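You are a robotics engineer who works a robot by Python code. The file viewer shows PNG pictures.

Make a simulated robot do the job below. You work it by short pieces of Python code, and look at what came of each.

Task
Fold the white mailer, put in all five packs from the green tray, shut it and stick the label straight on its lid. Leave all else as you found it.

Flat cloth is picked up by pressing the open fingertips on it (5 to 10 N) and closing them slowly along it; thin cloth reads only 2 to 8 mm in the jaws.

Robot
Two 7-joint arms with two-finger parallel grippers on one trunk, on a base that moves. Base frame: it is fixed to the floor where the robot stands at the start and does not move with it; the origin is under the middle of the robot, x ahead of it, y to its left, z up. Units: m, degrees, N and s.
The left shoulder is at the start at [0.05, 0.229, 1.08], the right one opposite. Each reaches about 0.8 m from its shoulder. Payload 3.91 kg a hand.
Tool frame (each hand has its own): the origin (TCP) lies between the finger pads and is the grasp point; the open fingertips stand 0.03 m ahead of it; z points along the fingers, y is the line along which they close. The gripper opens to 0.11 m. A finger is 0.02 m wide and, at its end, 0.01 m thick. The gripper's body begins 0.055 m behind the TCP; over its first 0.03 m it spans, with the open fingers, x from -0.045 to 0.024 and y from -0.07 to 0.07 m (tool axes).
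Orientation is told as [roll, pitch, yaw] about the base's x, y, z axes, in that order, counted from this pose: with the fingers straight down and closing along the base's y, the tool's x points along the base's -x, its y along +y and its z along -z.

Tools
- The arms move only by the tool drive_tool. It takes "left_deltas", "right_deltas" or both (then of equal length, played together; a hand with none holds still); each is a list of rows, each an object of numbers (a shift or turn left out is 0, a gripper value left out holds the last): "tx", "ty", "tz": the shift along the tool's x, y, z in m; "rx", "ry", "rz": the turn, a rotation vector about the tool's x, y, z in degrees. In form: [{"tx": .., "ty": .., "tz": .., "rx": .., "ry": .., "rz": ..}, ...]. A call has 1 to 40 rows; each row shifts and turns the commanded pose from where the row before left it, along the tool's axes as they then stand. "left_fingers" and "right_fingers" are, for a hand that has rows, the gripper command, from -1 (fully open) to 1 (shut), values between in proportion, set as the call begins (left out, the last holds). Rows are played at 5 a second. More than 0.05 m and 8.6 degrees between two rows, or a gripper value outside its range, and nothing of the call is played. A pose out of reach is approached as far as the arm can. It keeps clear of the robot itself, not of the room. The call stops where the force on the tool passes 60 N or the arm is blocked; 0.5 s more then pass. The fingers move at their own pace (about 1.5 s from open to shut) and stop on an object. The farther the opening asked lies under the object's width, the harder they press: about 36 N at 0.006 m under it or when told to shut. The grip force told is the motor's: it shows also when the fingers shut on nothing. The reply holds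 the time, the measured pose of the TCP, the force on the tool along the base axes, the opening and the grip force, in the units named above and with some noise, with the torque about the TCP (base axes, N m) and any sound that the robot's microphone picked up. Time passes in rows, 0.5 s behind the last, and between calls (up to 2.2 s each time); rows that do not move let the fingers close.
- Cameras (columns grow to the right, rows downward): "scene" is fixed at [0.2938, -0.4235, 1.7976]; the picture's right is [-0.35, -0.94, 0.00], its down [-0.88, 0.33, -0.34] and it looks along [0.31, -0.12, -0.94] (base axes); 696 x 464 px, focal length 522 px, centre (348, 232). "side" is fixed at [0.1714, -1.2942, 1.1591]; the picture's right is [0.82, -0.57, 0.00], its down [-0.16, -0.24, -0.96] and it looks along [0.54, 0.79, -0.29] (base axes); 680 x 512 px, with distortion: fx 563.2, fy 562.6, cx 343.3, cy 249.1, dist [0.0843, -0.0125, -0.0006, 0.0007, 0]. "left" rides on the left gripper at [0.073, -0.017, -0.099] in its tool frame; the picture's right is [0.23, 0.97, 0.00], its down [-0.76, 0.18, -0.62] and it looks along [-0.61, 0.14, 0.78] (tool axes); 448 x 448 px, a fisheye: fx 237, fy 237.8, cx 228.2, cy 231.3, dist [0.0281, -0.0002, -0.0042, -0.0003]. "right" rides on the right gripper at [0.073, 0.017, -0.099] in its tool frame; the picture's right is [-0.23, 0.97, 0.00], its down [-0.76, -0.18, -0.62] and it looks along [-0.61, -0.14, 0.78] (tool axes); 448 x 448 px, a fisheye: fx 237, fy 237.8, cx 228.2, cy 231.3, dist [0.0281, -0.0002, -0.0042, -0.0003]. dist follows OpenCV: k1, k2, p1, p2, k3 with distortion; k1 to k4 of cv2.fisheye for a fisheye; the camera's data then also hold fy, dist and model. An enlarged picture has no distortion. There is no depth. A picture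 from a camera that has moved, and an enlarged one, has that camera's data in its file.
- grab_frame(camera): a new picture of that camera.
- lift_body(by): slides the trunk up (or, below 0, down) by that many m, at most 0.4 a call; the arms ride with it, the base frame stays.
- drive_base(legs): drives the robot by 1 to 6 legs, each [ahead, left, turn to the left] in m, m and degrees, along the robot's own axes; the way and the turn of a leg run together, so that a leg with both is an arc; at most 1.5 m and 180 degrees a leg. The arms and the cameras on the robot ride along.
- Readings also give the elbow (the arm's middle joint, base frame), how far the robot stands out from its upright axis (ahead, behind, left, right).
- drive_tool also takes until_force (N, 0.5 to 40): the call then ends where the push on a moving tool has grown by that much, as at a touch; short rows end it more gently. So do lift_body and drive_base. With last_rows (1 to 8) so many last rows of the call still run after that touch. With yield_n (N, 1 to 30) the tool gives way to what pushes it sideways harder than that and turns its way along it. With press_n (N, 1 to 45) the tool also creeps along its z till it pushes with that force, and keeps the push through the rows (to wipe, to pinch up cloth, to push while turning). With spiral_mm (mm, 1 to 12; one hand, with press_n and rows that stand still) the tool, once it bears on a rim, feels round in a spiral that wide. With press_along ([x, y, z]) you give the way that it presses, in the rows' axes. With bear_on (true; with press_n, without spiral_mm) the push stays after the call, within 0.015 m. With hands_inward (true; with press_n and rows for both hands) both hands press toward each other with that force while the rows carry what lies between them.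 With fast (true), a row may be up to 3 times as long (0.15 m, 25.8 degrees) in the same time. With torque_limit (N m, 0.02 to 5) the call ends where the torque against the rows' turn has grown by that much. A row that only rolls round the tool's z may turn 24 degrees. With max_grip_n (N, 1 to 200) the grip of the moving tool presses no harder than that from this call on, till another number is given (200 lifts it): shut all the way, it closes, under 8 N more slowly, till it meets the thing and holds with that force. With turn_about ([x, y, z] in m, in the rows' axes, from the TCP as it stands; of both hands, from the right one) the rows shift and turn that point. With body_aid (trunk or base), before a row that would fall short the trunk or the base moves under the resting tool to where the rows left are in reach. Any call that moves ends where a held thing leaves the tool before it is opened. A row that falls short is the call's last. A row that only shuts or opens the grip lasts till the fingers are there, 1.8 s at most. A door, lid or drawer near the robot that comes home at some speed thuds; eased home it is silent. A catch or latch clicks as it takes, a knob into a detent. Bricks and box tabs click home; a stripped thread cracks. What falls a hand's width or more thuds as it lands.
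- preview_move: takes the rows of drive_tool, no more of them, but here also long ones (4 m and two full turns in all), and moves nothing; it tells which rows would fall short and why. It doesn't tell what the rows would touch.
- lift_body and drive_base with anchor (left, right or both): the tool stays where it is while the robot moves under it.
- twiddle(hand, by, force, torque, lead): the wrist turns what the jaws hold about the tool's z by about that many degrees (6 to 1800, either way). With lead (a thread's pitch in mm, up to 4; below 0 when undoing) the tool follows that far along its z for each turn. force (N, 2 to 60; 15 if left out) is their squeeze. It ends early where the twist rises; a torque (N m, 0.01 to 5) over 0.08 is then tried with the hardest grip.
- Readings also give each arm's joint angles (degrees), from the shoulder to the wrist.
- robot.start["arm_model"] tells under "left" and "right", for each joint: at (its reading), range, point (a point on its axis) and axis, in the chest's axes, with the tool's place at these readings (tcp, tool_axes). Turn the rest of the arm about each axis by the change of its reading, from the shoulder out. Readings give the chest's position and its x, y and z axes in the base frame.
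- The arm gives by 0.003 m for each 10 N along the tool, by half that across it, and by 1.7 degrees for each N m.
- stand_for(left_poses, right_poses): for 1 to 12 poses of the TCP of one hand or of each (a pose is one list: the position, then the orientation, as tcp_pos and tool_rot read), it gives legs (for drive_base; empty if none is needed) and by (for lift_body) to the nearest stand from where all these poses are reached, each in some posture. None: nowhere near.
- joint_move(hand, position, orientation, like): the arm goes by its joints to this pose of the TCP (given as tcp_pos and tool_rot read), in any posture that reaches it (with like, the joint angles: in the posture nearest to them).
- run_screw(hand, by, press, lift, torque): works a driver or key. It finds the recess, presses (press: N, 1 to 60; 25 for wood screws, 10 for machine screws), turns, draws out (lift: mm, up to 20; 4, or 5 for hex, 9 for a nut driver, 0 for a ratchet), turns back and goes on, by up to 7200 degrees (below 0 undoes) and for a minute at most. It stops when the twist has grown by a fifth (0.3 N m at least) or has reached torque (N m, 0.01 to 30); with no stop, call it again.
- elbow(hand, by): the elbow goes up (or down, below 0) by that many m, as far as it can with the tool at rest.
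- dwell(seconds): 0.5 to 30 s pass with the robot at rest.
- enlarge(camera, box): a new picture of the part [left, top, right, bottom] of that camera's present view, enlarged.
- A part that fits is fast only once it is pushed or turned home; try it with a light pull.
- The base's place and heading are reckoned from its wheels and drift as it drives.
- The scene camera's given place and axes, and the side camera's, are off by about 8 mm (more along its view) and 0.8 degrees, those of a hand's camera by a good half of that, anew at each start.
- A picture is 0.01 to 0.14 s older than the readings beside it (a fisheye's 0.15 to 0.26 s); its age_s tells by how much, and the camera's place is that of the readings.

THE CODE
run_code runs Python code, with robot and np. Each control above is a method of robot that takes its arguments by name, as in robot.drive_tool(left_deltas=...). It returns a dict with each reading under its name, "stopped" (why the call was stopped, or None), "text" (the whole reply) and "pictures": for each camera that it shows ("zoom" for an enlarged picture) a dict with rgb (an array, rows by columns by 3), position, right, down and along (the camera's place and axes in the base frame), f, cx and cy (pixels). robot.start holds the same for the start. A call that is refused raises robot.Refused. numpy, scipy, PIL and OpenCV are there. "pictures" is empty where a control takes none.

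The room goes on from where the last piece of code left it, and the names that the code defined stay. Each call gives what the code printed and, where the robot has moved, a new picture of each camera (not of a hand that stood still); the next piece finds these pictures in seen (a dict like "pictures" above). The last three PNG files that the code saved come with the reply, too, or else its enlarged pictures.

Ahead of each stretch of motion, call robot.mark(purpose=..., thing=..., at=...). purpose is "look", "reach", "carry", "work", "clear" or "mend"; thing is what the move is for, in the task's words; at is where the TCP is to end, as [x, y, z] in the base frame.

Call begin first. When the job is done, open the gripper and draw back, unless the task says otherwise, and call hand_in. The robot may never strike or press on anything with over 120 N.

Request:
begin()

```text
The code runs in /workdir/runs/start0.
t: 0.0
left_tcp_pos: [0.4106, -0.0711, 1.0003]
left_tool_rot: [0.0, 0.0, 0.0]
left_contact_force: [-0.7, 0.3, -0.5]
left_moment: [-0.01, 0.01, -0.01]
left_finger_gap: 0.1099
left_grip_force: 0.1
left_joint angles: [98.7, 2.0, -80.2, 83.8, -82.3, 100.8, -96.7]
left_elbow: [0.3553, 0.2204, 1.129]
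right_tcp_pos: [0.3674, -0.4437, 1.0205]
right_tool_rot: [0.1, 0.1, 0.0]
right_contact_force: [0.2, 0.2, -0.1]
right_moment: [-0.05, 0.0, 0.02]
right_finger_gap: 0.1101
right_grip_force: 0.0
right_joint angles: [-4.1, 109.6, 13.0, 104.5, 111.2, -93.1, 18.1]
right_elbow: [0.0784, -0.5189, 1.1885]
trunk travel left (down, up): [-0.3, 0.203]
robot x, y, heading: [-0.0008, -0.0022, 0.4]
stands out: [0.456, 0.295, 0.295, 0.586]
chest position: [0.0003, 0.0005, 1.0802]
chest axes: [[1.0, 0.0, 0.0], [0.0, 1.0, 0.0], [0.0, 0.0, 1.0]]
at 0 s; pictures: scene, right, left, side
```

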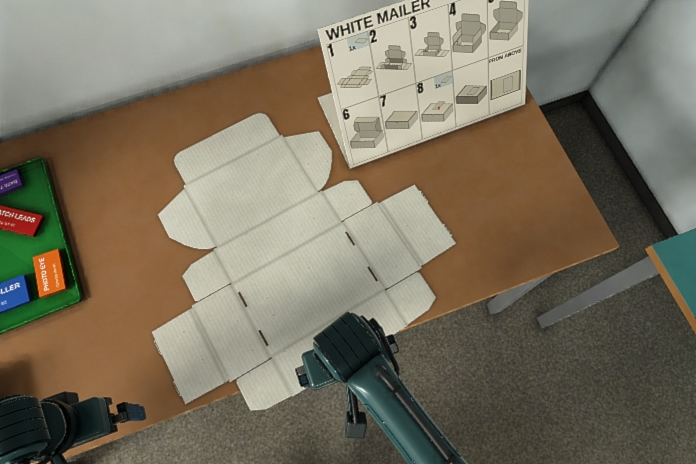

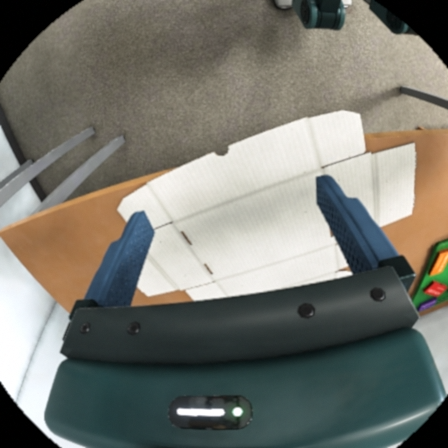

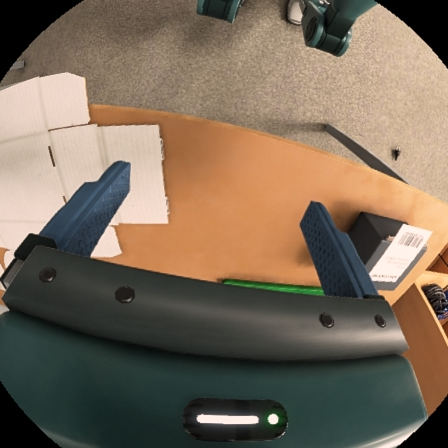

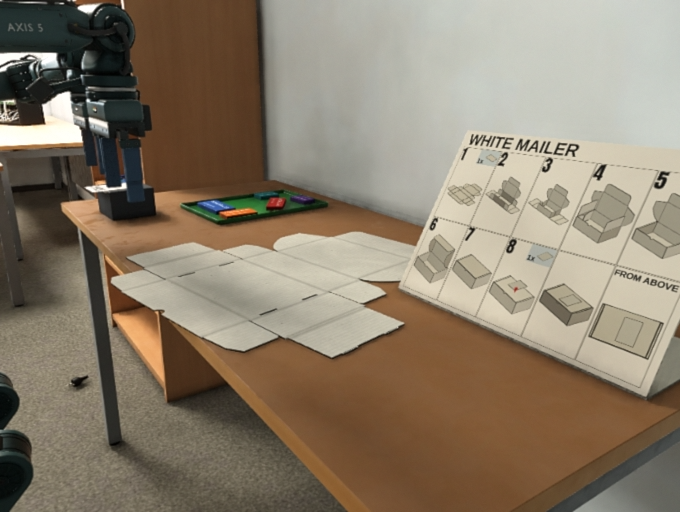

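```python
import numpy as np, json
from PIL import Image
print({k:(v if k not in('pictures','arm_model','text') else None) for k,v in robot.start.items()})
print(robot.start['arm_model'])
for k,v in robot.start['pictures'].items():
    print(k,{a:b for a,b in v.items() if a!='rgb'})
r=robot.enlarge(camera='scene',box=[310,0,540,175])
Image.fromarray(r['pictures']['zoom']['rgb']).save('a.png')
r=robot.enlarge(camera='side',box=[400,125,680,400])
Image.fromarray(r['pictures']['zoom']['rgb']).save('b.png')
r=robot.enlarge(camera='scene',box=[130,100,470,420])
Image.fromarray(r['pictures']['zoom']['rgb']).save('c.png')
print(r['pictures']['zoom']['rgb'].shape, {a:b for a,b in r['pictures']['zoom'].items() if a!='rgb'})
```

```text
{'stopped': None, 'text': None, 't': 0.0, 'left_tcp_pos': [0.4106, -0.0711, 1.0003], 'left_tool_rot': [0.0, 0.0, 0.0], 'left_contact_force': [-0.7, 0.3, -0.5], 'left_moment': [-0.01, 0.01, -0.01], 'left_finger_gap': 0.1099, 'left_grip_force': 0.1, 'left_joint angles': [98.7, 2.0, -80.2, 83.8, -82.3, 100.8, -96.7], 'left_elbow': [0.3553, 0.2204, 1.129], 'right_tcp_pos': [0.3674, -0.4437, 1.0205], 'right_tool_rot': [0.1, 0.1, 0.0], 'right_contact_force': [0.2, 0.2, -0.1], 'right_moment': [-0.05, 0.0, 0.02], 'right_finger_gap': 0.1101, 'right_grip_force': 0.0, 'right_joint angles': [-4.1, 109.6, 13.0, 104.5, 111.2, -93.1, 18.1], 'right_elbow': [0.0784, -0.5189, 1.1885], 'trunk travel left (down, up)': [-0.3, 0.203], 'robot x, y, heading': [-0.0008, -0.0022, 0.4], 'stands out': [0.456, 0.295, 0.295, 0.586], 'chest position': [0.0003, 0.0005, 1.0802], 'chest axes': [[1.0, 0.0, 0.0], [0.0, 1.0, 0.0], [0.0, 0.0, 1.0]], 'pictures': None, 'arm_model': None}
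{'left': {'at': [98.66, 1.97, -80.23, 83.77, -82.34, 100.84, -96.73], 'range': [[-66.0, 170.0], [-23.0, 147.0], [-147.0, 147.0], [2.0, 144.0], [-164.0, 164.0], [-115.0, 115.0], [-172.0, 172.0]], 'point': [[0.05, 0.1646, 0.0], [0.05, 0.229, 0.0], [0.1419, 0.2322, 0.014], [0.3564, 0.22, 0.0501], [0.3871, 0.1292, 0.0708], [0.4106, -0.0698, 0.1092], [0.4106, -0.0698, 0.0542]], 'axis': [[0.0, -1.0, 0.0], [-0.1506, 0.0, 0.9886], [-0.988, -0.0344, -0.1505], [0.1542, -0.1695, -0.9734], [-0.1152, 0.9754, -0.1881], [0.9931, 0.1172, -0.0001], [0.0001, 0.0001, 1.0]], 'slides': [False, False, False, False, False, False, False], 'tcp': [0.4106, -0.0698, -0.0808], 'tool_axes': [[-1.0, -0.0001, 0.0001], [-0.0001, 1.0, -0.0001], [-0.0001, -0.0001, -1.0]]}, 'right': {'at': [-4.08, 109.64, 13.05, 104.53, 111.16, -93.1, 18.06], 'range': [[-66.0, 170.0], [-23.0, 147.0], [-147.0, 147.0], [2.0, 144.0], [-164.0, 164.0], [-115.0, 115.0], [-172.0, 172.0]], 'point': [[0.05, -0.1646, 0.0], [0.05, -0.229, 0.0], [0.0522, -0.3166, 0.0312], [0.0771, -0.5194, 0.1068], [0.1737, -0.5076, 0.1192], [0.3673, -0.4444, 0.1302], [0.3673, -0.4444, 0.0752]], 'axis': [[0.0, -1.0, 0.0], [-0.9975, 0.0, 0.0711], [0.0239, -0.9418, 0.3353], [-0.1599, 0.3275, 0.9312], [0.9493, 0.3098, 0.0541], [0.3102, -0.9507, 0.0], [0.0001, 0.0, -1.0]], 'slides': [False, False, False, False, False, False, False], 'tcp': [0.3674, -0.4444, -0.0598], 'tool_axes': [[-1.0, -0.0003, -0.0001], [-0.0003, 1.0, 0.0], [0.0001, 0.0, -1.0]]}}
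scene {'position': array([ 0.2938, -0.4235,  1.7976]), 'right': array([-0.3475, -0.9377,  0.    ]), 'down': array([-0.8834,  0.3274, -0.3352]), 'along': array([ 0.3143, -0.1165, -0.9421]), 'f': 521.8, 'cx': 348.0, 'cy': 232.0, 'age_s': 0.019}
right {'position': array([ 0.2928, -0.4273,  1.1205]), 'right': array([0.2277, 0.9737, 0.0017]), 'down': array([ 0.7619, -0.1792,  0.6224]), 'along': array([ 0.6064, -0.1404, -0.7826]), 'f': 237.0, 'cx': 228.2, 'cy': 231.3, 'fy': 237.8, 'dist': array([ 0.0281, -0.0002, -0.0042, -0.0003]), 'model': 'fisheye', 'age_s': 0.216}
left {'position': array([ 0.337 , -0.0869,  1.0966]), 'right': array([-2.286e-01,  9.735e-01, -5.000e-04]), 'down': array([0.7614, 0.1791, 0.6231]), 'along': array([ 0.6067,  0.142 , -0.7821]), 'f': 237.0, 'cx': 228.2, 'cy': 231.3, 'fy': 237.8, 'dist': array([ 0.0281, -0.0002, -0.0042, -0.0003]), 'model': 'fisheye', 'age_s': 0.244}
side {'position': array([ 0.1714, -1.2942,  1.1591]), 'right': array([ 0.8234, -0.5674,  0.    ]), 'down': array([-0.1648, -0.2391, -0.9569]), 'along': array([ 0.543 ,  0.788 , -0.2904]), 'f': 563.2, 'cx': 343.3, 'cy': 249.1, 'fy': 562.6, 'dist': array([ 0.0843, -0.0125, -0.0006,  0.0007,  0.    ]), 'model': 'radial', 'age_s': 0.024}
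(464, 696, 3) {'position': array([ 0.2938, -0.4235,  1.7976]), 'right': array([-0.3475, -0.9377,  0.    ]), 'down': array([-0.8834,  0.3274, -0.3352]), 'along': array([ 0.3143, -0.1165, -0.9421]), 'f': 756.5, 'cx': 417.6, 'cy': 191.4, 'age_s': 0.019}
at 0 s; pictures: a.png, b.png, c.png
```

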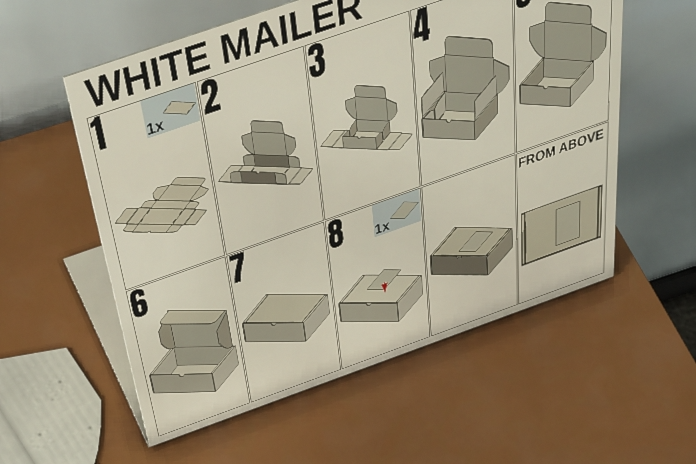

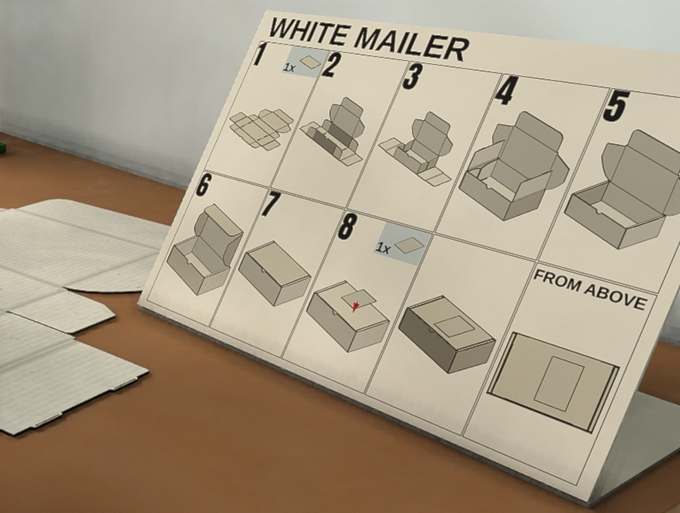

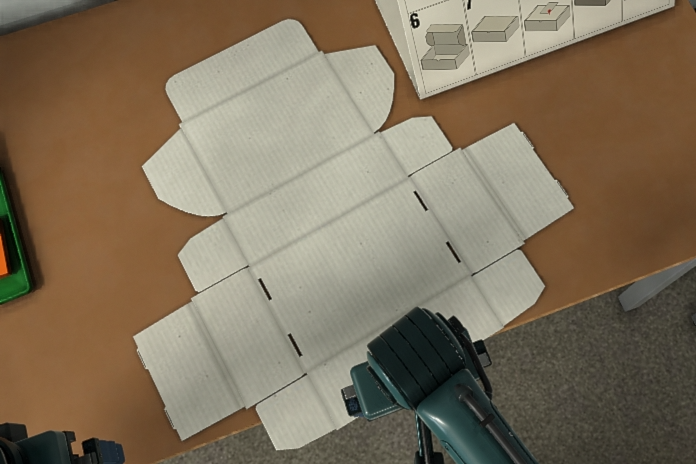

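```python
def zoom(cam,box,name):
    r=robot.enlarge(camera=cam,box=box)
    p=r['pictures']['zoom']
    Image.fromarray(p['rgb']).save(name)
    return p
zoom('scene',[330,20,455,104],'a.png')
zoom('scene',[425,0,535,74],'b.png')
zoom('scene',[345,85,460,162],'c.png')
```

```text
at 0 s; pictures: a.png, b.png, c.png
```

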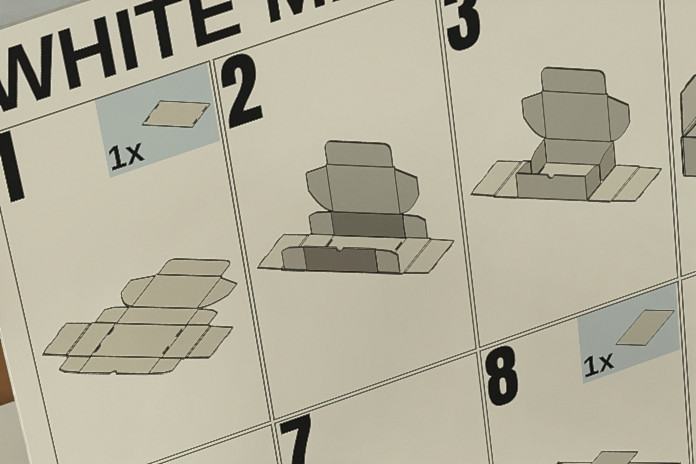

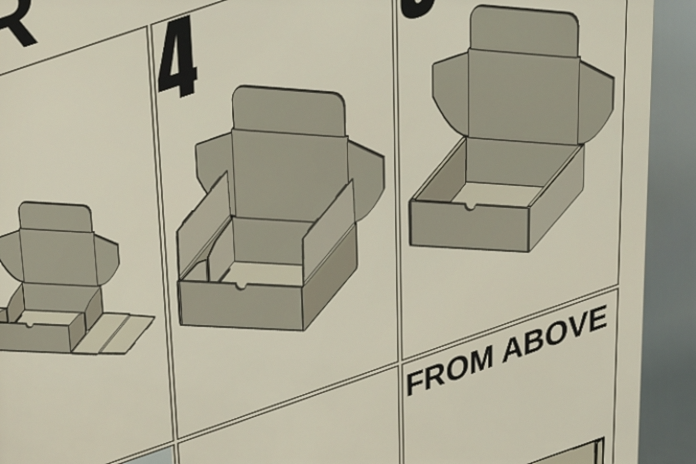

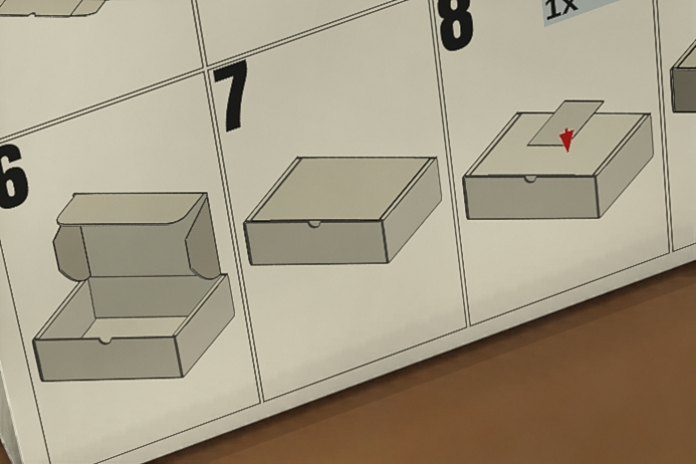

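```python
zoom('scene',[425,45,535,119],'a.png')
zoom('side',[170,160,340,250],'b.png')
zoom('side',[70,160,180,243],'c.png')
```

```text
at 0 s; pictures: a.png, b.png, c.png
```

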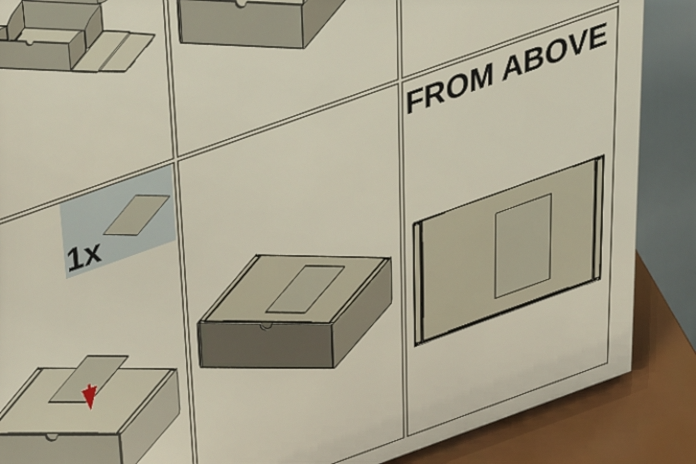

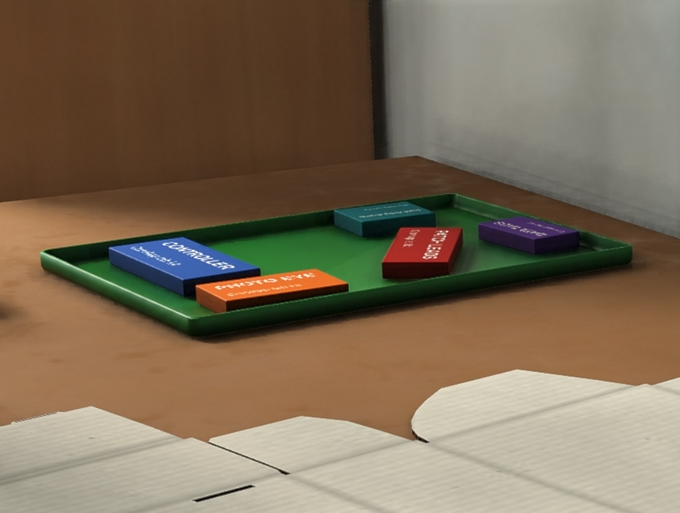

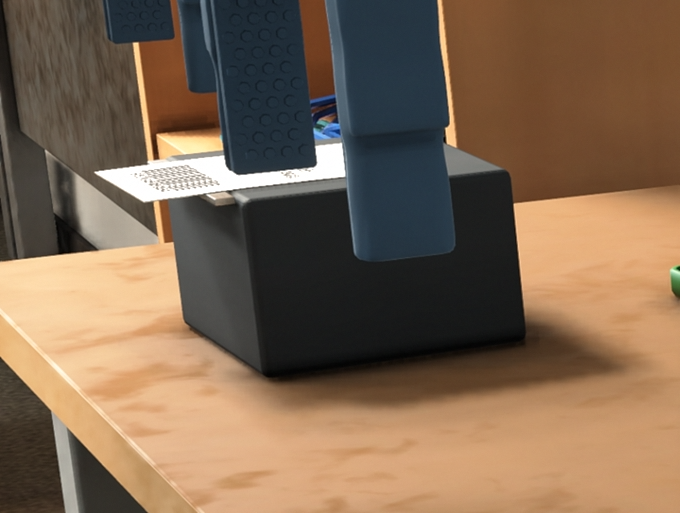

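```python
Z={}
Z['s1']=zoom('scene',[140,250,350,420],'a.png')
Z['s2']=zoom('scene',[290,160,470,350],'b.png')
Z['s3']=zoom('scene',[145,105,345,275],'c.png')
for k in Z: print(k,{a:b for a,b in Z[k].items() if a in('f','cx','cy')})
```

```text
s1 {'f': 1424.1, 'cx': 629.1, 'cy': -49.1}
s2 {'f': 1274.2, 'cx': 269.9, 'cy': 175.8}
s3 {'f': 1424.1, 'cx': 629.1, 'cy': 346.6}
at 0 s; pictures: a.png, b.png, c.png
```

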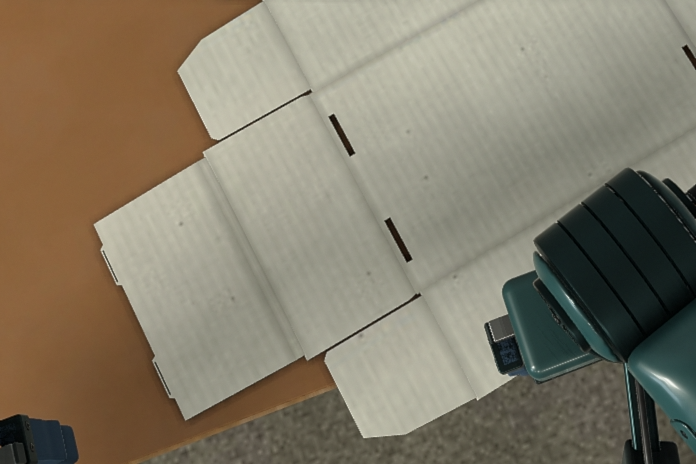

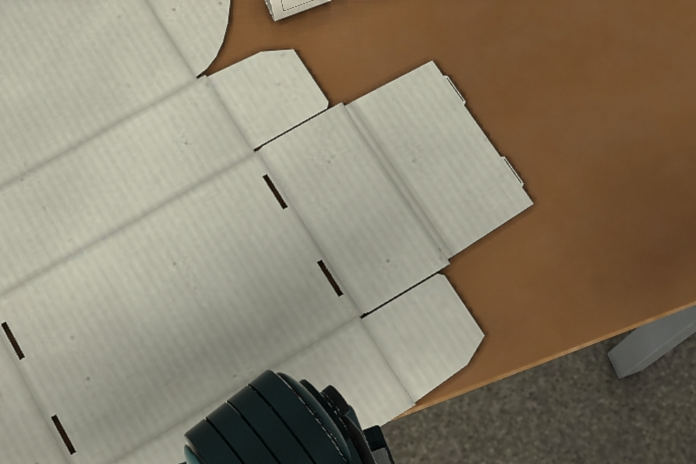

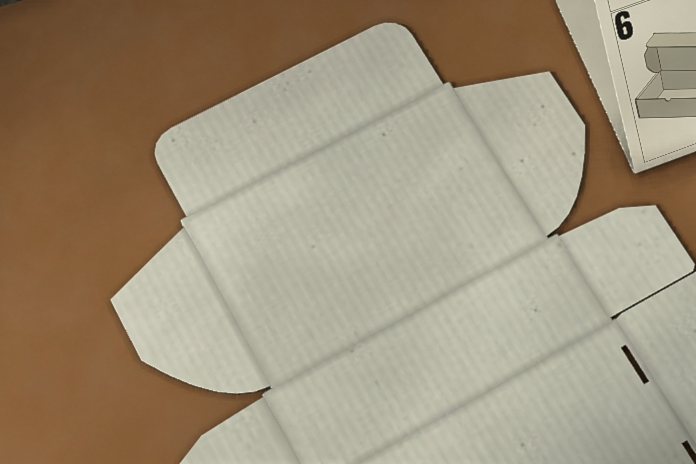

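```python
Z['d1']=zoom('side',[100,220,290,360],'a.png')
Z['d2']=zoom('side',[230,220,420,365],'b.png')
Z['r1']=zoom('right',[100,90,430,310],'c.png')
for k in Z: print(k,{a:b for a,b in Z[k].items() if a in('f','cx','cy')})
print({a:b for a,b in Z['r1'].items() if a!='rgb'})
```

```text
s1 {'f': 1424.1, 'cx': 629.1, 'cy': -49.1}
s2 {'f': 1274.2, 'cx': 269.9, 'cy': 175.8}
s3 {'f': 1424.1, 'cx': 629.1, 'cy': 346.6}
d1 {'f': 2050.8, 'cx': 873.4, 'cy': 108.1}
d2 {'f': 1996.1, 'cx': 404.3, 'cy': 103.1}
r1 {'f': 224.2, 'cx': 152.3, 'cy': 276.1}
{'position': array([ 0.2928, -0.4273,  1.1205]), 'right': array([0.2277, 0.9737, 0.0017]), 'down': array([ 0.7619, -0.1792,  0.6224]), 'along': array([ 0.6064, -0.1404, -0.7826]), 'f': 224.2, 'cx': 152.3, 'cy': 276.1, 'age_s': 0.216}
at 0 s; pictures: a.png, b.png, c.png
```

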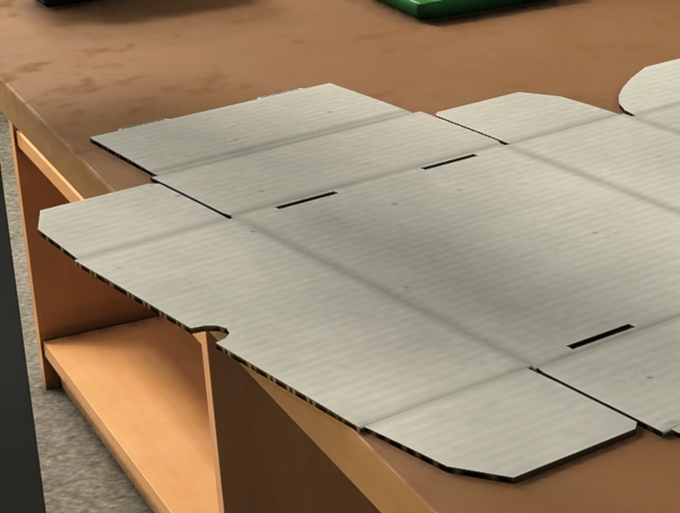

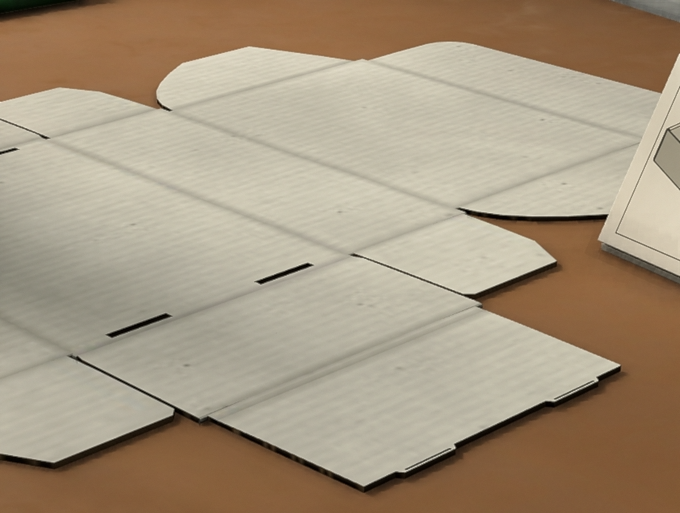

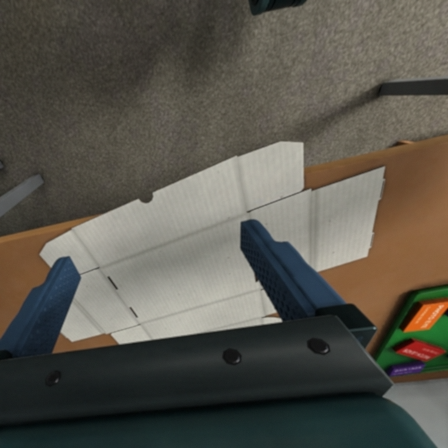

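```python
import cv2
np.set_printoptions(precision=4,suppress=True)
def ray(p,u,v):
    f=p['f']; fy=p.get('fy',f)
    if p.get('model')=='fisheye':
        K=np.array([[f,0,p['cx']],[0,fy,p['cy']],[0,0,1.]])
        x=(u-p['cx'])/f; y=(v-p['cy'])/fy
        td=np.hypot(x,y); th=td; k=p['dist']
        for i in range(20):
            th=td/(1+k[0]*th**2+k[1]*th**4+k[2]*th**6+k[3]*th**8)
        s=np.sin(th)/max(td,1e-9)
        d=x*s*p['right']+y*s*p['down']+np.cos(th)*p['along']
    elif p.get('model')=='radial':
        K=np.array([[f,0,p['cx']],[0,fy,p['cy']],[0,0,1.]])
        x,y=cv2.undistortPoints(np.array([[[u,v]]],float),K,np.array(p['dist'],float))[0,0]
        d=x*p['right']+y*p['down']+p['along']
    else:
        d=(u-p['cx'])/f*p['right']+(v-p['cy'])/fy*p['down']+p['along']
    return np.array(p['position']),d/np.linalg.norm(d)
def proj(p,P):
    q=np.array(P)-p['position']
    x,y,z=q@p['right'],q@p['down'],q@p['along']
    f=p['f']; fy=p.get('fy',f)
    if p.get('model')=='fisheye':
        r=np.hypot(x,y); th=np.arctan2(r,z);k=p['dist']
        td=th*(1+k[0]*th**2+k[1]*th**4+k[2]*th**6+k[3]*th**8)
        return np.array([p['cx']+f*td*x/r,p['cy']+fy*td*y/r])
    x/=z;y/=z
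    if p.get('model')=='radial':
        k1,k2,p1,p2,k3=p['dist']; r2=x*x+y*y; s=1+k1*r2+k2*r2*r2
        x,y=x*s+2*p1*x*y+p2*(r2+2*x*x), y*s+p1*(r2+2*y*y)+2*p2*x*y
    return np.array([p['cx']+f*x,p['cy']+fy*y])
def onz(p,u,v,z):
    o,d=ray(p,u,v); return o+d*(z-o[2])/d[2]
def tri(*obs):
    A=np.zeros((3,3));b=np.zeros(3);R=[]
    for p,u,v in obs:
        o,d=ray(p,u,v);M=np.eye(3)-np.outer(d,d);A+=M;b+=M@o;R.append((o,M))
    X=np.linalg.solve(A,b)
    return X,[float(np.linalg.norm(M@(X-o))) for o,M in R]
pairs={'L_front_tip':(('s1',187,419),('d1',90,138)),
'L_back_tip':(('s1',94,225),('d1',330,83)),
'baseFL':(('s1',419,295),('d1',231,217)),
'baseBL':(('s1',311,91),('d1',508,143)),
'baseFR':(('s2',361,316),('d2',72,356)),
'baseBR':(('s2',255,150),('d2',351,254)),
'R_front_tip':(('s2',533,203),('d2',364,487)),
'R_back_tip':(('s2',432,61),('d2',621,367)),
'lidFL':(('s3',181,220),('d2',362,59)),
'earFR':(('s2',484,335),('d2',53,462)),
}
for k,(a,b) in pairs.items():
    print(k,tri((Z[a[0]],a[1],a[2]),(Z[b[0]],b[1],b[2])))
```

```text
L_front_tip (array([ 0.422 , -0.1608,  0.8145]), [0.005159337427594519, 0.005159337427594535])
L_back_tip (array([ 0.5682, -0.1331,  0.8147]), [0.006111546476215657, 0.006111546476215863])
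baseFL (array([ 0.4458, -0.3276,  0.8128]), [0.0056769368409202185, 0.005676936840920351])
baseBL (array([ 0.6076, -0.2989,  0.8134]), [0.005977729200244683, 0.005977729200244693])
baseFR (array([ 0.492 , -0.5738,  0.8107]), [0.004586615006251677, 0.004586615006251665])
baseBR (array([ 0.6527, -0.5437,  0.8116]), [0.004462145535243795, 0.004462145535243948])
R_front_tip (array([ 0.5303, -0.7407,  0.8102]), [0.004032953005139683, 0.004032953005139903])
R_back_tip (array([ 0.6768, -0.7133,  0.8098]), [0.004371614103803605, 0.004371614103803923])
lidFL (array([ 0.8417, -0.2643,  0.8133]), [0.005885654025479058, 0.005885654025478977])
earFR (array([ 0.4439, -0.6587,  0.8111]), [0.004352009856062847, 0.004352009856062873])
at 0 s; pictures: none, as the robot has not moved
```

```python
from PIL import ImageDraw
def projN(p,P):
    q=np.array(P)-p['position']
    x,y,z=q@p['right'],q@p['down'],q@p['along']
    f=p['f']; fy=p.get('fy',f)
    if p.get('model')=='fisheye':
        r=np.hypot(x,y)+1e-12; th=np.arctan2(r,z);k=p['dist']
        td=th*(1+k[0]*th**2+k[1]*th**4+k[2]*th**6+k[3]*th**8)
        return p['cx']+f*td*x/r,p['cy']+fy*td*y/r
    x=x/z;y=y/z
    if p.get('model')=='radial':
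        k1,k2,p1,p2,k3=p['dist']; r2=x*x+y*y; s=1+k1*r2+k2*r2*r2
        x,y=x*s+2*p1*x*y+p2*(r2+2*x*x), y*s+p1*(r2+2*y*y)+2*p2*x*y
    return p['cx']+f*x,p['cy']+fy*y
pts={}
for k,(a,b) in pairs.items():
    pts[k]=onz(Z[a[0]],a[1],a[2],0.812)
    print(k,pts[k])
c=(pts['baseFL']+pts['baseBL']+pts['baseFR']+pts['baseBR'])/4
ey=(pts['baseFL']+pts['baseBL']-pts['baseFR']-pts['baseBR']);ey/=np.linalg.norm(ey)
ex=np.cross(ey,[0,0,1])
print(c,ex,ey,np.degrees(np.arctan2(ex[1],ex[0])))
def loc(k,u,v):
    P=onz(Z[k],u,v,0.812)-c
    return np.round([P@ex*1000,P@ey*1000],1)
L={'s1':[(187,419),(94,225),(204,152),(208,157),(307,360),(303,356),(419,295),(311,91),(330,116),(355,153),(385,220),(412,260),(324,357),(363,437),(408,434),(477,400),(178,71),(203,38),(216,139),(263,3),(102,250),(117,285),(152,362),(168,399)],
's2':[(533,203),(432,61),(343,102),(450,263),(361,316),(255,150),(263,177),(287,206),(318,263),(343,293),(484,335),(467,365),(444,275),(415,404),(328,103),(294,50),(261,52),(205,75)],
's3':[(181,220),(450,83),(111,299),(141,360),(270,388),(549,236),(551,72),(585,124),(170,128),(385,23),(156,155),(411,32),(187,216),(444,84),(230,393),(185,229),(453,88)]}
for k in L:
    for uv in L[k]: print(k,uv,loc(k,*uv))
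```

```text
L_front_tip [ 0.4173 -0.1592  0.812 ]
L_back_tip [ 0.5629 -0.1309  0.812 ]
baseFL [ 0.4403 -0.3263  0.812 ]
baseBL [ 0.6021 -0.297   0.812 ]
baseFR [ 0.4874 -0.572   0.812 ]
baseBR [ 0.6481 -0.5417  0.812 ]
R_front_tip [ 0.5261 -0.7382  0.812 ]
R_back_tip [ 0.6717 -0.7102  0.812 ]
lidFL [ 0.8363 -0.262   0.812 ]
earFR [ 0.4396 -0.657   0.812 ]
[ 0.5445 -0.4342  0.812 ] [ 0.9825  0.1864 -0.    ] [-0.1864  0.9825  0.    ] 10.740846897484781
s1 (187, 419) [-73.7 294. ]
s1 (94, 225) [ 74.6 294.6]
s1 (204, 152) [ 81.7 208. ]
s1 (208, 157) [ 77.  207.1]
s1 (307, 360) [-81.  209.5]
s1 (303, 356) [-77.3 210.6]
s1 (419, 295) [-82.2 125.5]
s1 (311, 91) [ 82.2 124.1]
s1 (330, 116) [ 59.1 120.8]
s1 (355, 153) [ 26.5 117.9]
s1 (385, 220) [-25.6 121.6]
s1 (412, 260) [-59.2 118.5]
s1 (324, 357) [-85.1 198.9]
s1 (363, 437) [-143.4  200. ]
s1 (408, 434) [-157.   173.9]
s1 (477, 400) [-161.8  124.8]
s1 (178, 71) [144.2 198.7]
s1 (203, 38) [157.3 172.9]
s1 (216, 139) [ 85.7 196.8]
s1 (263, 3) [158.7 124.3]
s1 (102, 250) [ 56.2 296.8]
s1 (117, 285) [ 29.3 297.7]
s1 (152, 362) [-28.9 298.5]
s1 (168, 399) [-55.8 299.4]
s2 (533, 203) [ -74.8 -295.2]
s2 (432, 61) [  73.6 -294.9]
s2 (343, 102) [  80.7 -210.1]
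s2 (450, 263) [ -82.  -209.1]
s2 (361, 316) [ -81.8 -124.7]
s2 (255, 150) [  81.8 -124.9]
s2 (263, 177) [  58.1 -118.4]
s2 (287, 206) [  26.5 -122.2]
s2 (318, 263) [ -27.4 -118.5]
s2 (343, 293) [ -58.7 -122.5]
s2 (484, 335) [-144.6 -199.3]
s2 (467, 365) [-157.4 -174.6]
s2 (444, 275) [ -87.8 -199.5]
s2 (415, 404) [-161.9 -123.2]
s2 (328, 103) [  86.4 -198.9]
s2 (294, 50) [ 142.8 -200. ]
s2 (261, 52) [ 155.7 -175. ]
s2 (205, 75) [ 161.8 -123.4]
s3 (181, 220) [318.8 114.8]
s3 (450, 83) [ 317.2 -116.7]
s3 (111, 299) [287.  186.8]
s3 (141, 360) [231.6 187.7]
s3 (270, 388) [163.5 116.4]
s3 (549, 236) [ 163.2 -117.7]
s3 (551, 72) [ 284.7 -189.7]
s3 (585, 124) [ 231.2 -189.2]
s3 (170, 128) [394.6  88.7]
s3 (385, 23) [391.9 -98.4]
s3 (156, 155) [378.8 107.9]
s3 (411, 32) [ 373.8 -112.2]
s3 (187, 216) [319.5 109.5]
s3 (444, 84) [ 318.8 -112.2]
s3 (230, 393) [175.  142.9]
s3 (185, 229) [310.5 115.4]
s3 (453, 88) [ 312.1 -116.6]
at 0 s; pictures: none, as the robot has not moved
```

```python
Z['g1']=zoom('side',[0,0,230,220],'a.png')
Z['g2']=zoom('side',[60,90,190,215],'b.png')
Z['g3']=zoom('side',[0,300,240,512],'c.png')
for k in ['g1','g2','g3']: print(k,{a:b for a,b in Z[k].items() if a in('f','cx','cy')})
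S0=robot.start['pictures']
for uv in [(619,247),(187,411),(528,90),(323,42),(0,140),(80,452)]:
    print(uv,onz(S0['scene'],*uv,0.809))
for uv in [(352,168),(318,97),(526,103),(82,297),(42,157)]:
    print('obj',uv,onz(S0['scene'],*uv,0.812))
```

```text
g1 {'f': 1335.5, 'cx': 815.5, 'cy': 580.1}
g2 {'f': 2333.3, 'cx': 1229.7, 'cy': 651.6}
g3 {'f': 1385.3, 'cx': 846.0, 'cy': -122.4}
(619, 247) [ 0.4064 -1.0406  0.809 ]
(187, 411) [ 0.4046 -0.1568  0.809 ]
(528, 90) [ 0.799  -1.0382  0.809 ]
(323, 42) [ 1.0806 -0.6535  0.809 ]
(0, 140) [1.0795 0.0816 0.809 ]
(80, 452) [0.4036 0.0356 0.809 ]
obj (352, 168) [ 0.7532 -0.6027  0.812 ]
obj (318, 97) [ 0.9423 -0.5932  0.812 ]
obj (526, 103) [ 0.7689 -1.0169  0.812 ]
obj (82, 297) [ 0.6759 -0.0205  0.812 ]
obj (42, 157) [1.005  0.0025 0.812 ]
at 0 s; pictures: a.png, b.png, c.png
```

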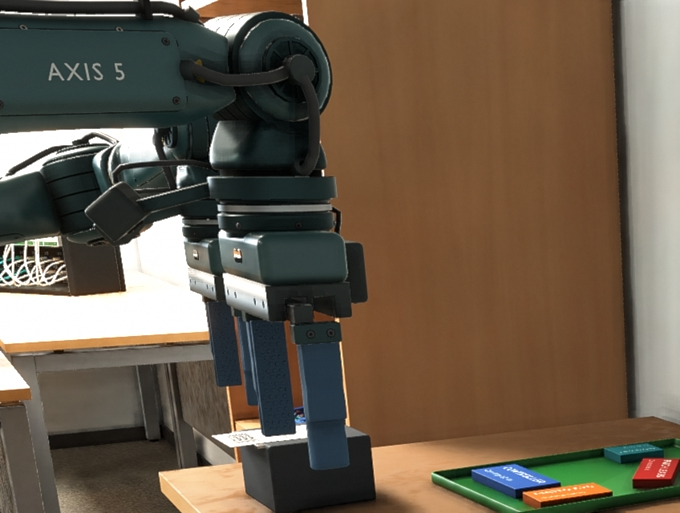

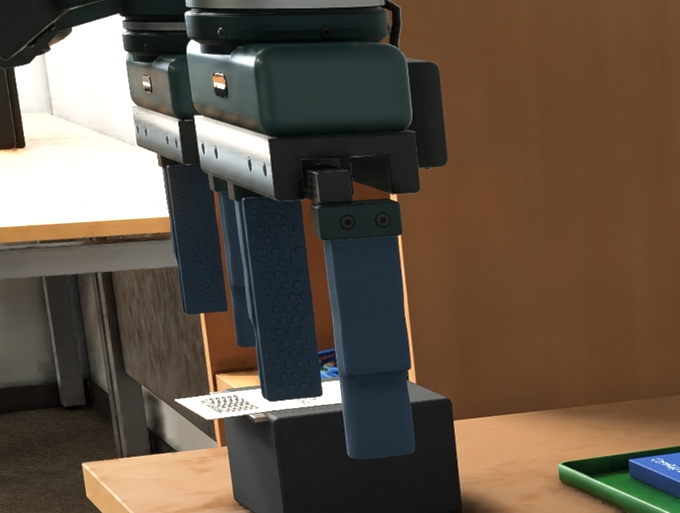

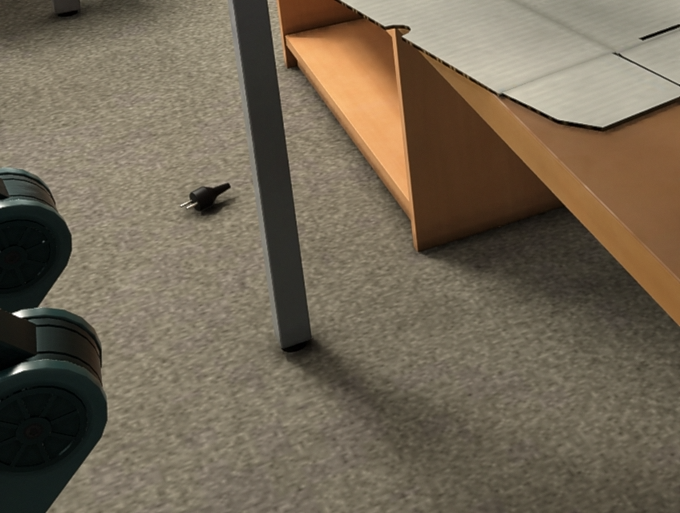

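```python
Z['l1']=zoom('left',[180,0,400,120],'a.png')
Z['l2']=zoom('left',[330,190,448,310],'b.png')
Z['s4']=zoom('scene',[270,290,450,450],'c.png')
for k in ['l1','l2','s4']: print(k,{a:b for a,b in Z[k].items() if a!='rgb'})
```

```text
l1 {'position': array([ 0.337 , -0.0869,  1.0966]), 'right': array([-0.2286,  0.9735, -0.0005]), 'down': array([0.7614, 0.1791, 0.6231]), 'along': array([ 0.6067,  0.142 , -0.7821]), 'f': 183.3, 'cx': 54.7, 'cy': 392.8, 'age_s': 0.244}
l2 {'position': array([ 0.337 , -0.0869,  1.0966]), 'right': array([-0.2286,  0.9735, -0.0005]), 'down': array([0.7614, 0.1791, 0.6231]), 'along': array([ 0.6067,  0.142 , -0.7821]), 'f': 498.9, 'cx': -227.8, 'cy': 164.1, 'age_s': 0.244}
s4 {'position': array([ 0.2938, -0.4235,  1.7976]), 'right': array([-0.3475, -0.9377,  0.    ]), 'down': array([-0.8834,  0.3274, -0.3352]), 'along': array([ 0.3143, -0.1165, -0.9421]), 'f': 1513.1, 'cx': 313.2, 'cy': -168.2, 'age_s': 0.019}
at 0 s; pictures: a.png, b.png, c.png
```

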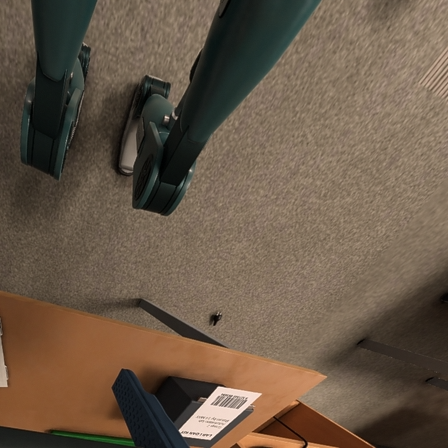

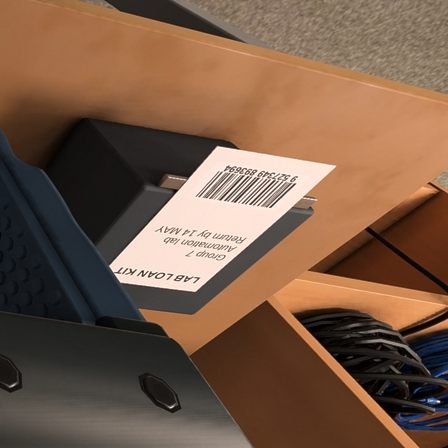

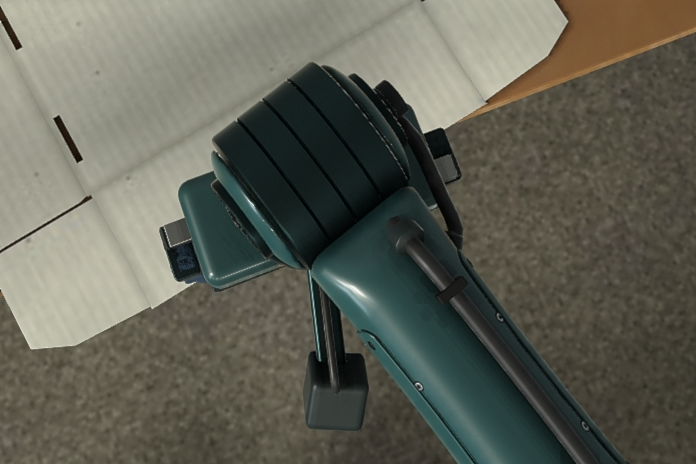

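```python
from scipy.spatial.transform import Rotation as Rot
R0=np.diag([-1.,1,-1])
def rpy2R(rpy): return Rot.from_euler('xyz',rpy,degrees=True).as_matrix()@R0
def R2rpy(R): return Rot.from_matrix(R@R0.T).as_euler('xyz',degrees=True)
ST=dict(robot.start)
def pose(h,st=None):
    st=st or ST
    return np.array(st[h+'_tcp_pos'],float),rpy2R(st[h+'_tool_rot'])
def box_edges(x0,x1,y0,y1,z0,z1):
    V=np.array([[x,y,z] for x in(x0,x1) for y in(y0,y1) for z in(z0,z1)])
    E=[(i,j) for i in range(8) for j in range(i+1,8) if bin(i^j).count('1')==1]
    return [(V[i],V[j]) for i,j in E]
def grip_edges(gap):
    g=gap/2
    return box_edges(-.01,.01,g,g+.01,0,.03)+box_edges(-.01,.01,-g-.01,-g,0,.03)+box_edges(-.045,.024,-.07,.07,-.085,-.055)
def draw(p,segs,name,col=(255,0,0),scale=1,img=None):
    im=img if img is not None else Image.fromarray(p['rgb']).resize((p['rgb'].shape[1]*scale,p['rgb'].shape[0]*scale),Image.BICUBIC)
    d=ImageDraw.Draw(im)
    for a,b in segs:
        P=np.linspace(a,b,8); u,v=projN(p,P)
        d.line([((x+.5)*scale-.5,(y+.5)*scale-.5) for x,y in zip(u,v)],fill=col,width=1)
    if name: im.save(name)
    return im
def hand_segs(h,st=None):
    st=st or ST
    P,R=pose(h,st)
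    return [(P+R@a,P+R@b) for a,b in grip_edges(st[h+'_finger_gap'])]
draw(Z['g2'],hand_segs('left')+hand_segs('right'),'a.png',scale=2)
draw(S0['right'],hand_segs('right'),'b.png',scale=2)
draw(S0['left'],hand_segs('left'),'c.png',scale=2)
```

```text
at 0 s; pictures: a.png, b.png, c.png
```

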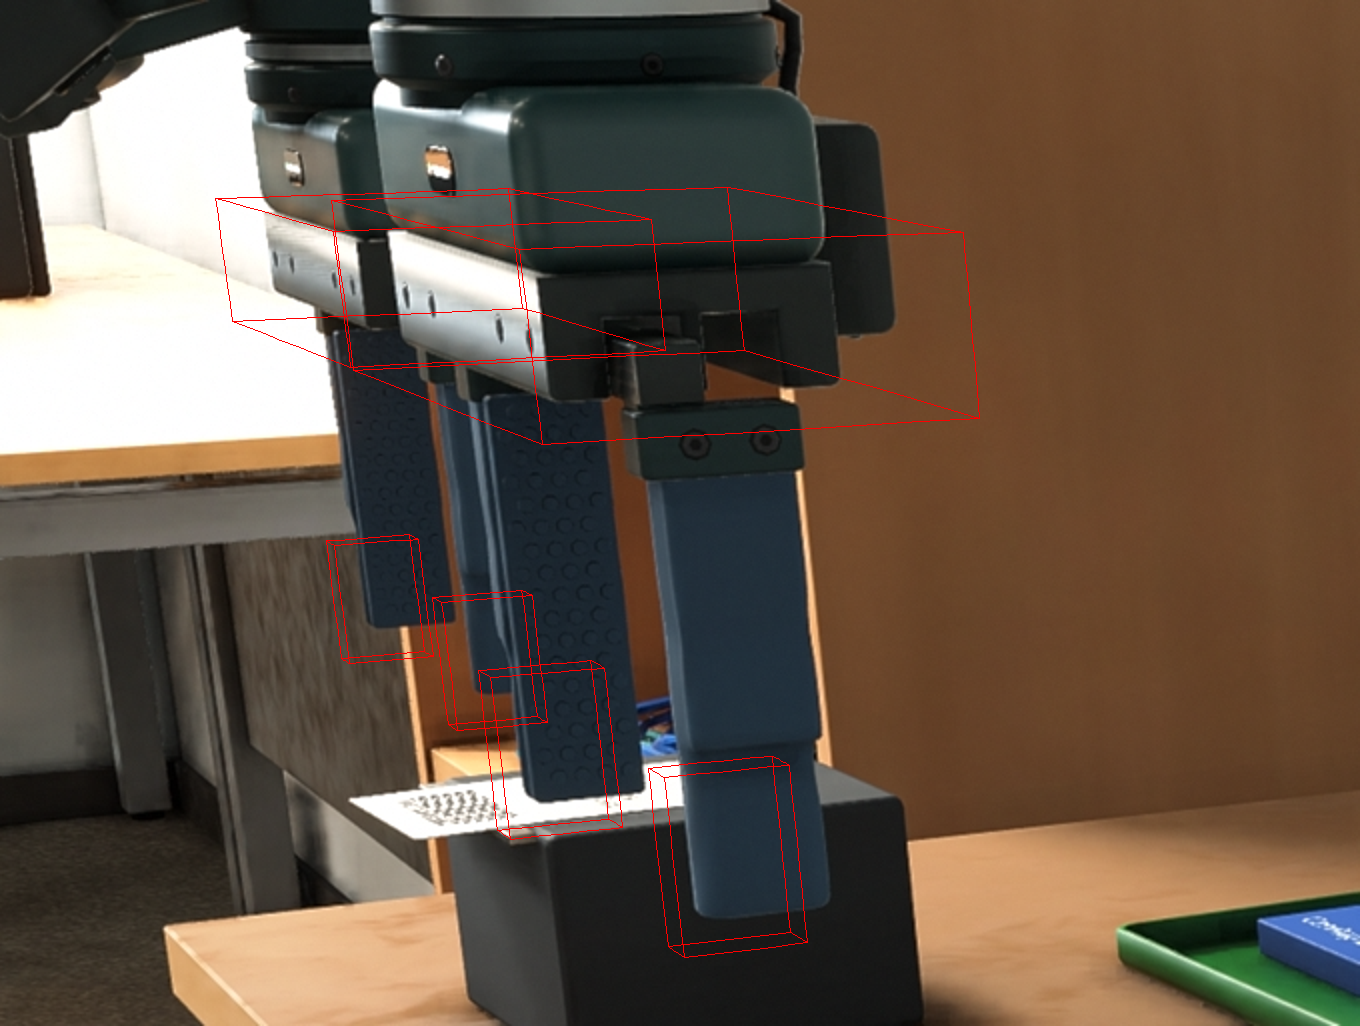

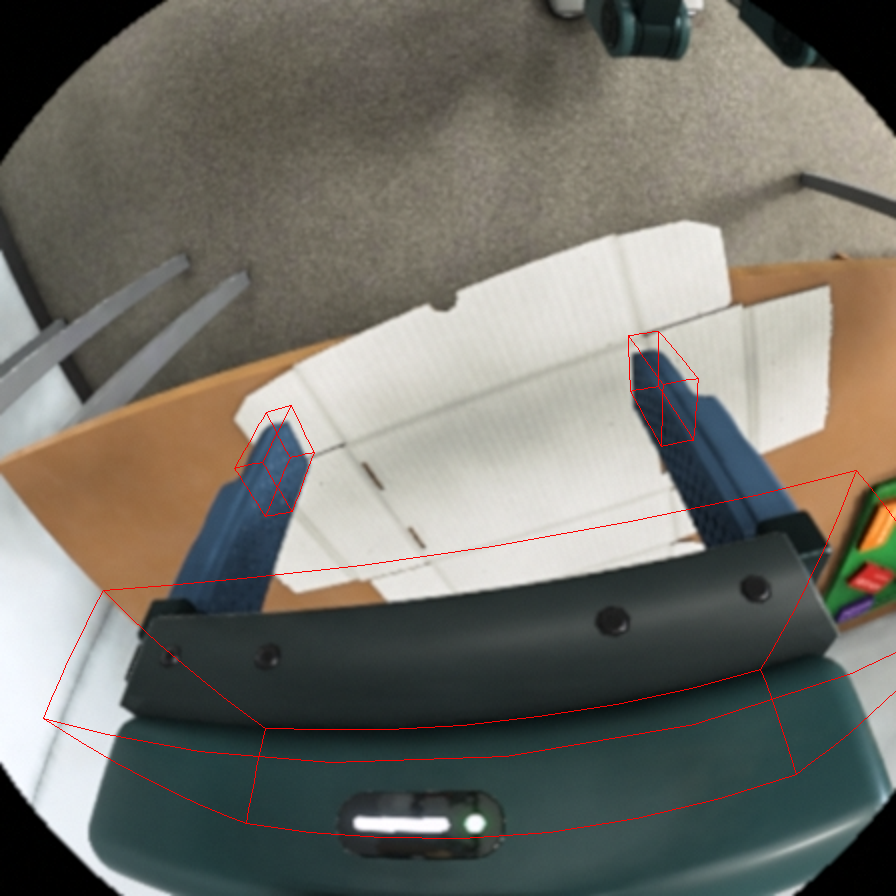

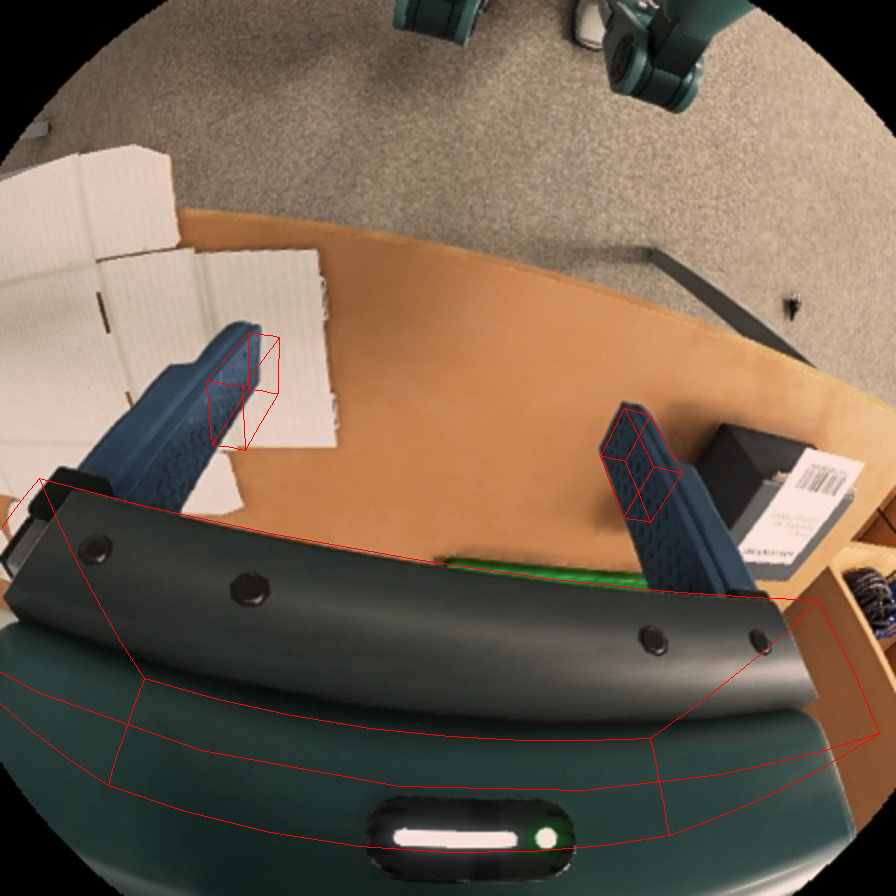

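```python
def up(p,name,s=2):
    im=Image.fromarray(p['rgb']).resize((p['rgb'].shape[1]*s,p['rgb'].shape[0]*s),Image.BICUBIC); im.save(name)
Z['r2']=robot.enlarge(camera='right',box=[105,160,255,310])['pictures']['zoom']; up(Z['r2'],'a.png')
Z['r3']=robot.enlarge(camera='right',box=[280,100,425,245])['pictures']['zoom']; up(Z['r3'],'b.png')
Z['l3']=robot.enlarge(camera='left',box=[30,100,180,250])['pictures']['zoom']; up(Z['l3'],'c.png')
for k in ['r2','r3','l3']: print(k,{a:b for a,b in Z[k].items() if a in('f','cx','cy')})
```

```text
r2 {'f': 628.3, 'cx': 372.2, 'cy': 212.0}
r3 {'f': 445.2, 'cx': -99.1, 'cy': 389.1}
l3 {'f': 432.1, 'cx': 537.0, 'cy': 379.2}
at 0 s; pictures: a.png, b.png, c.png
```

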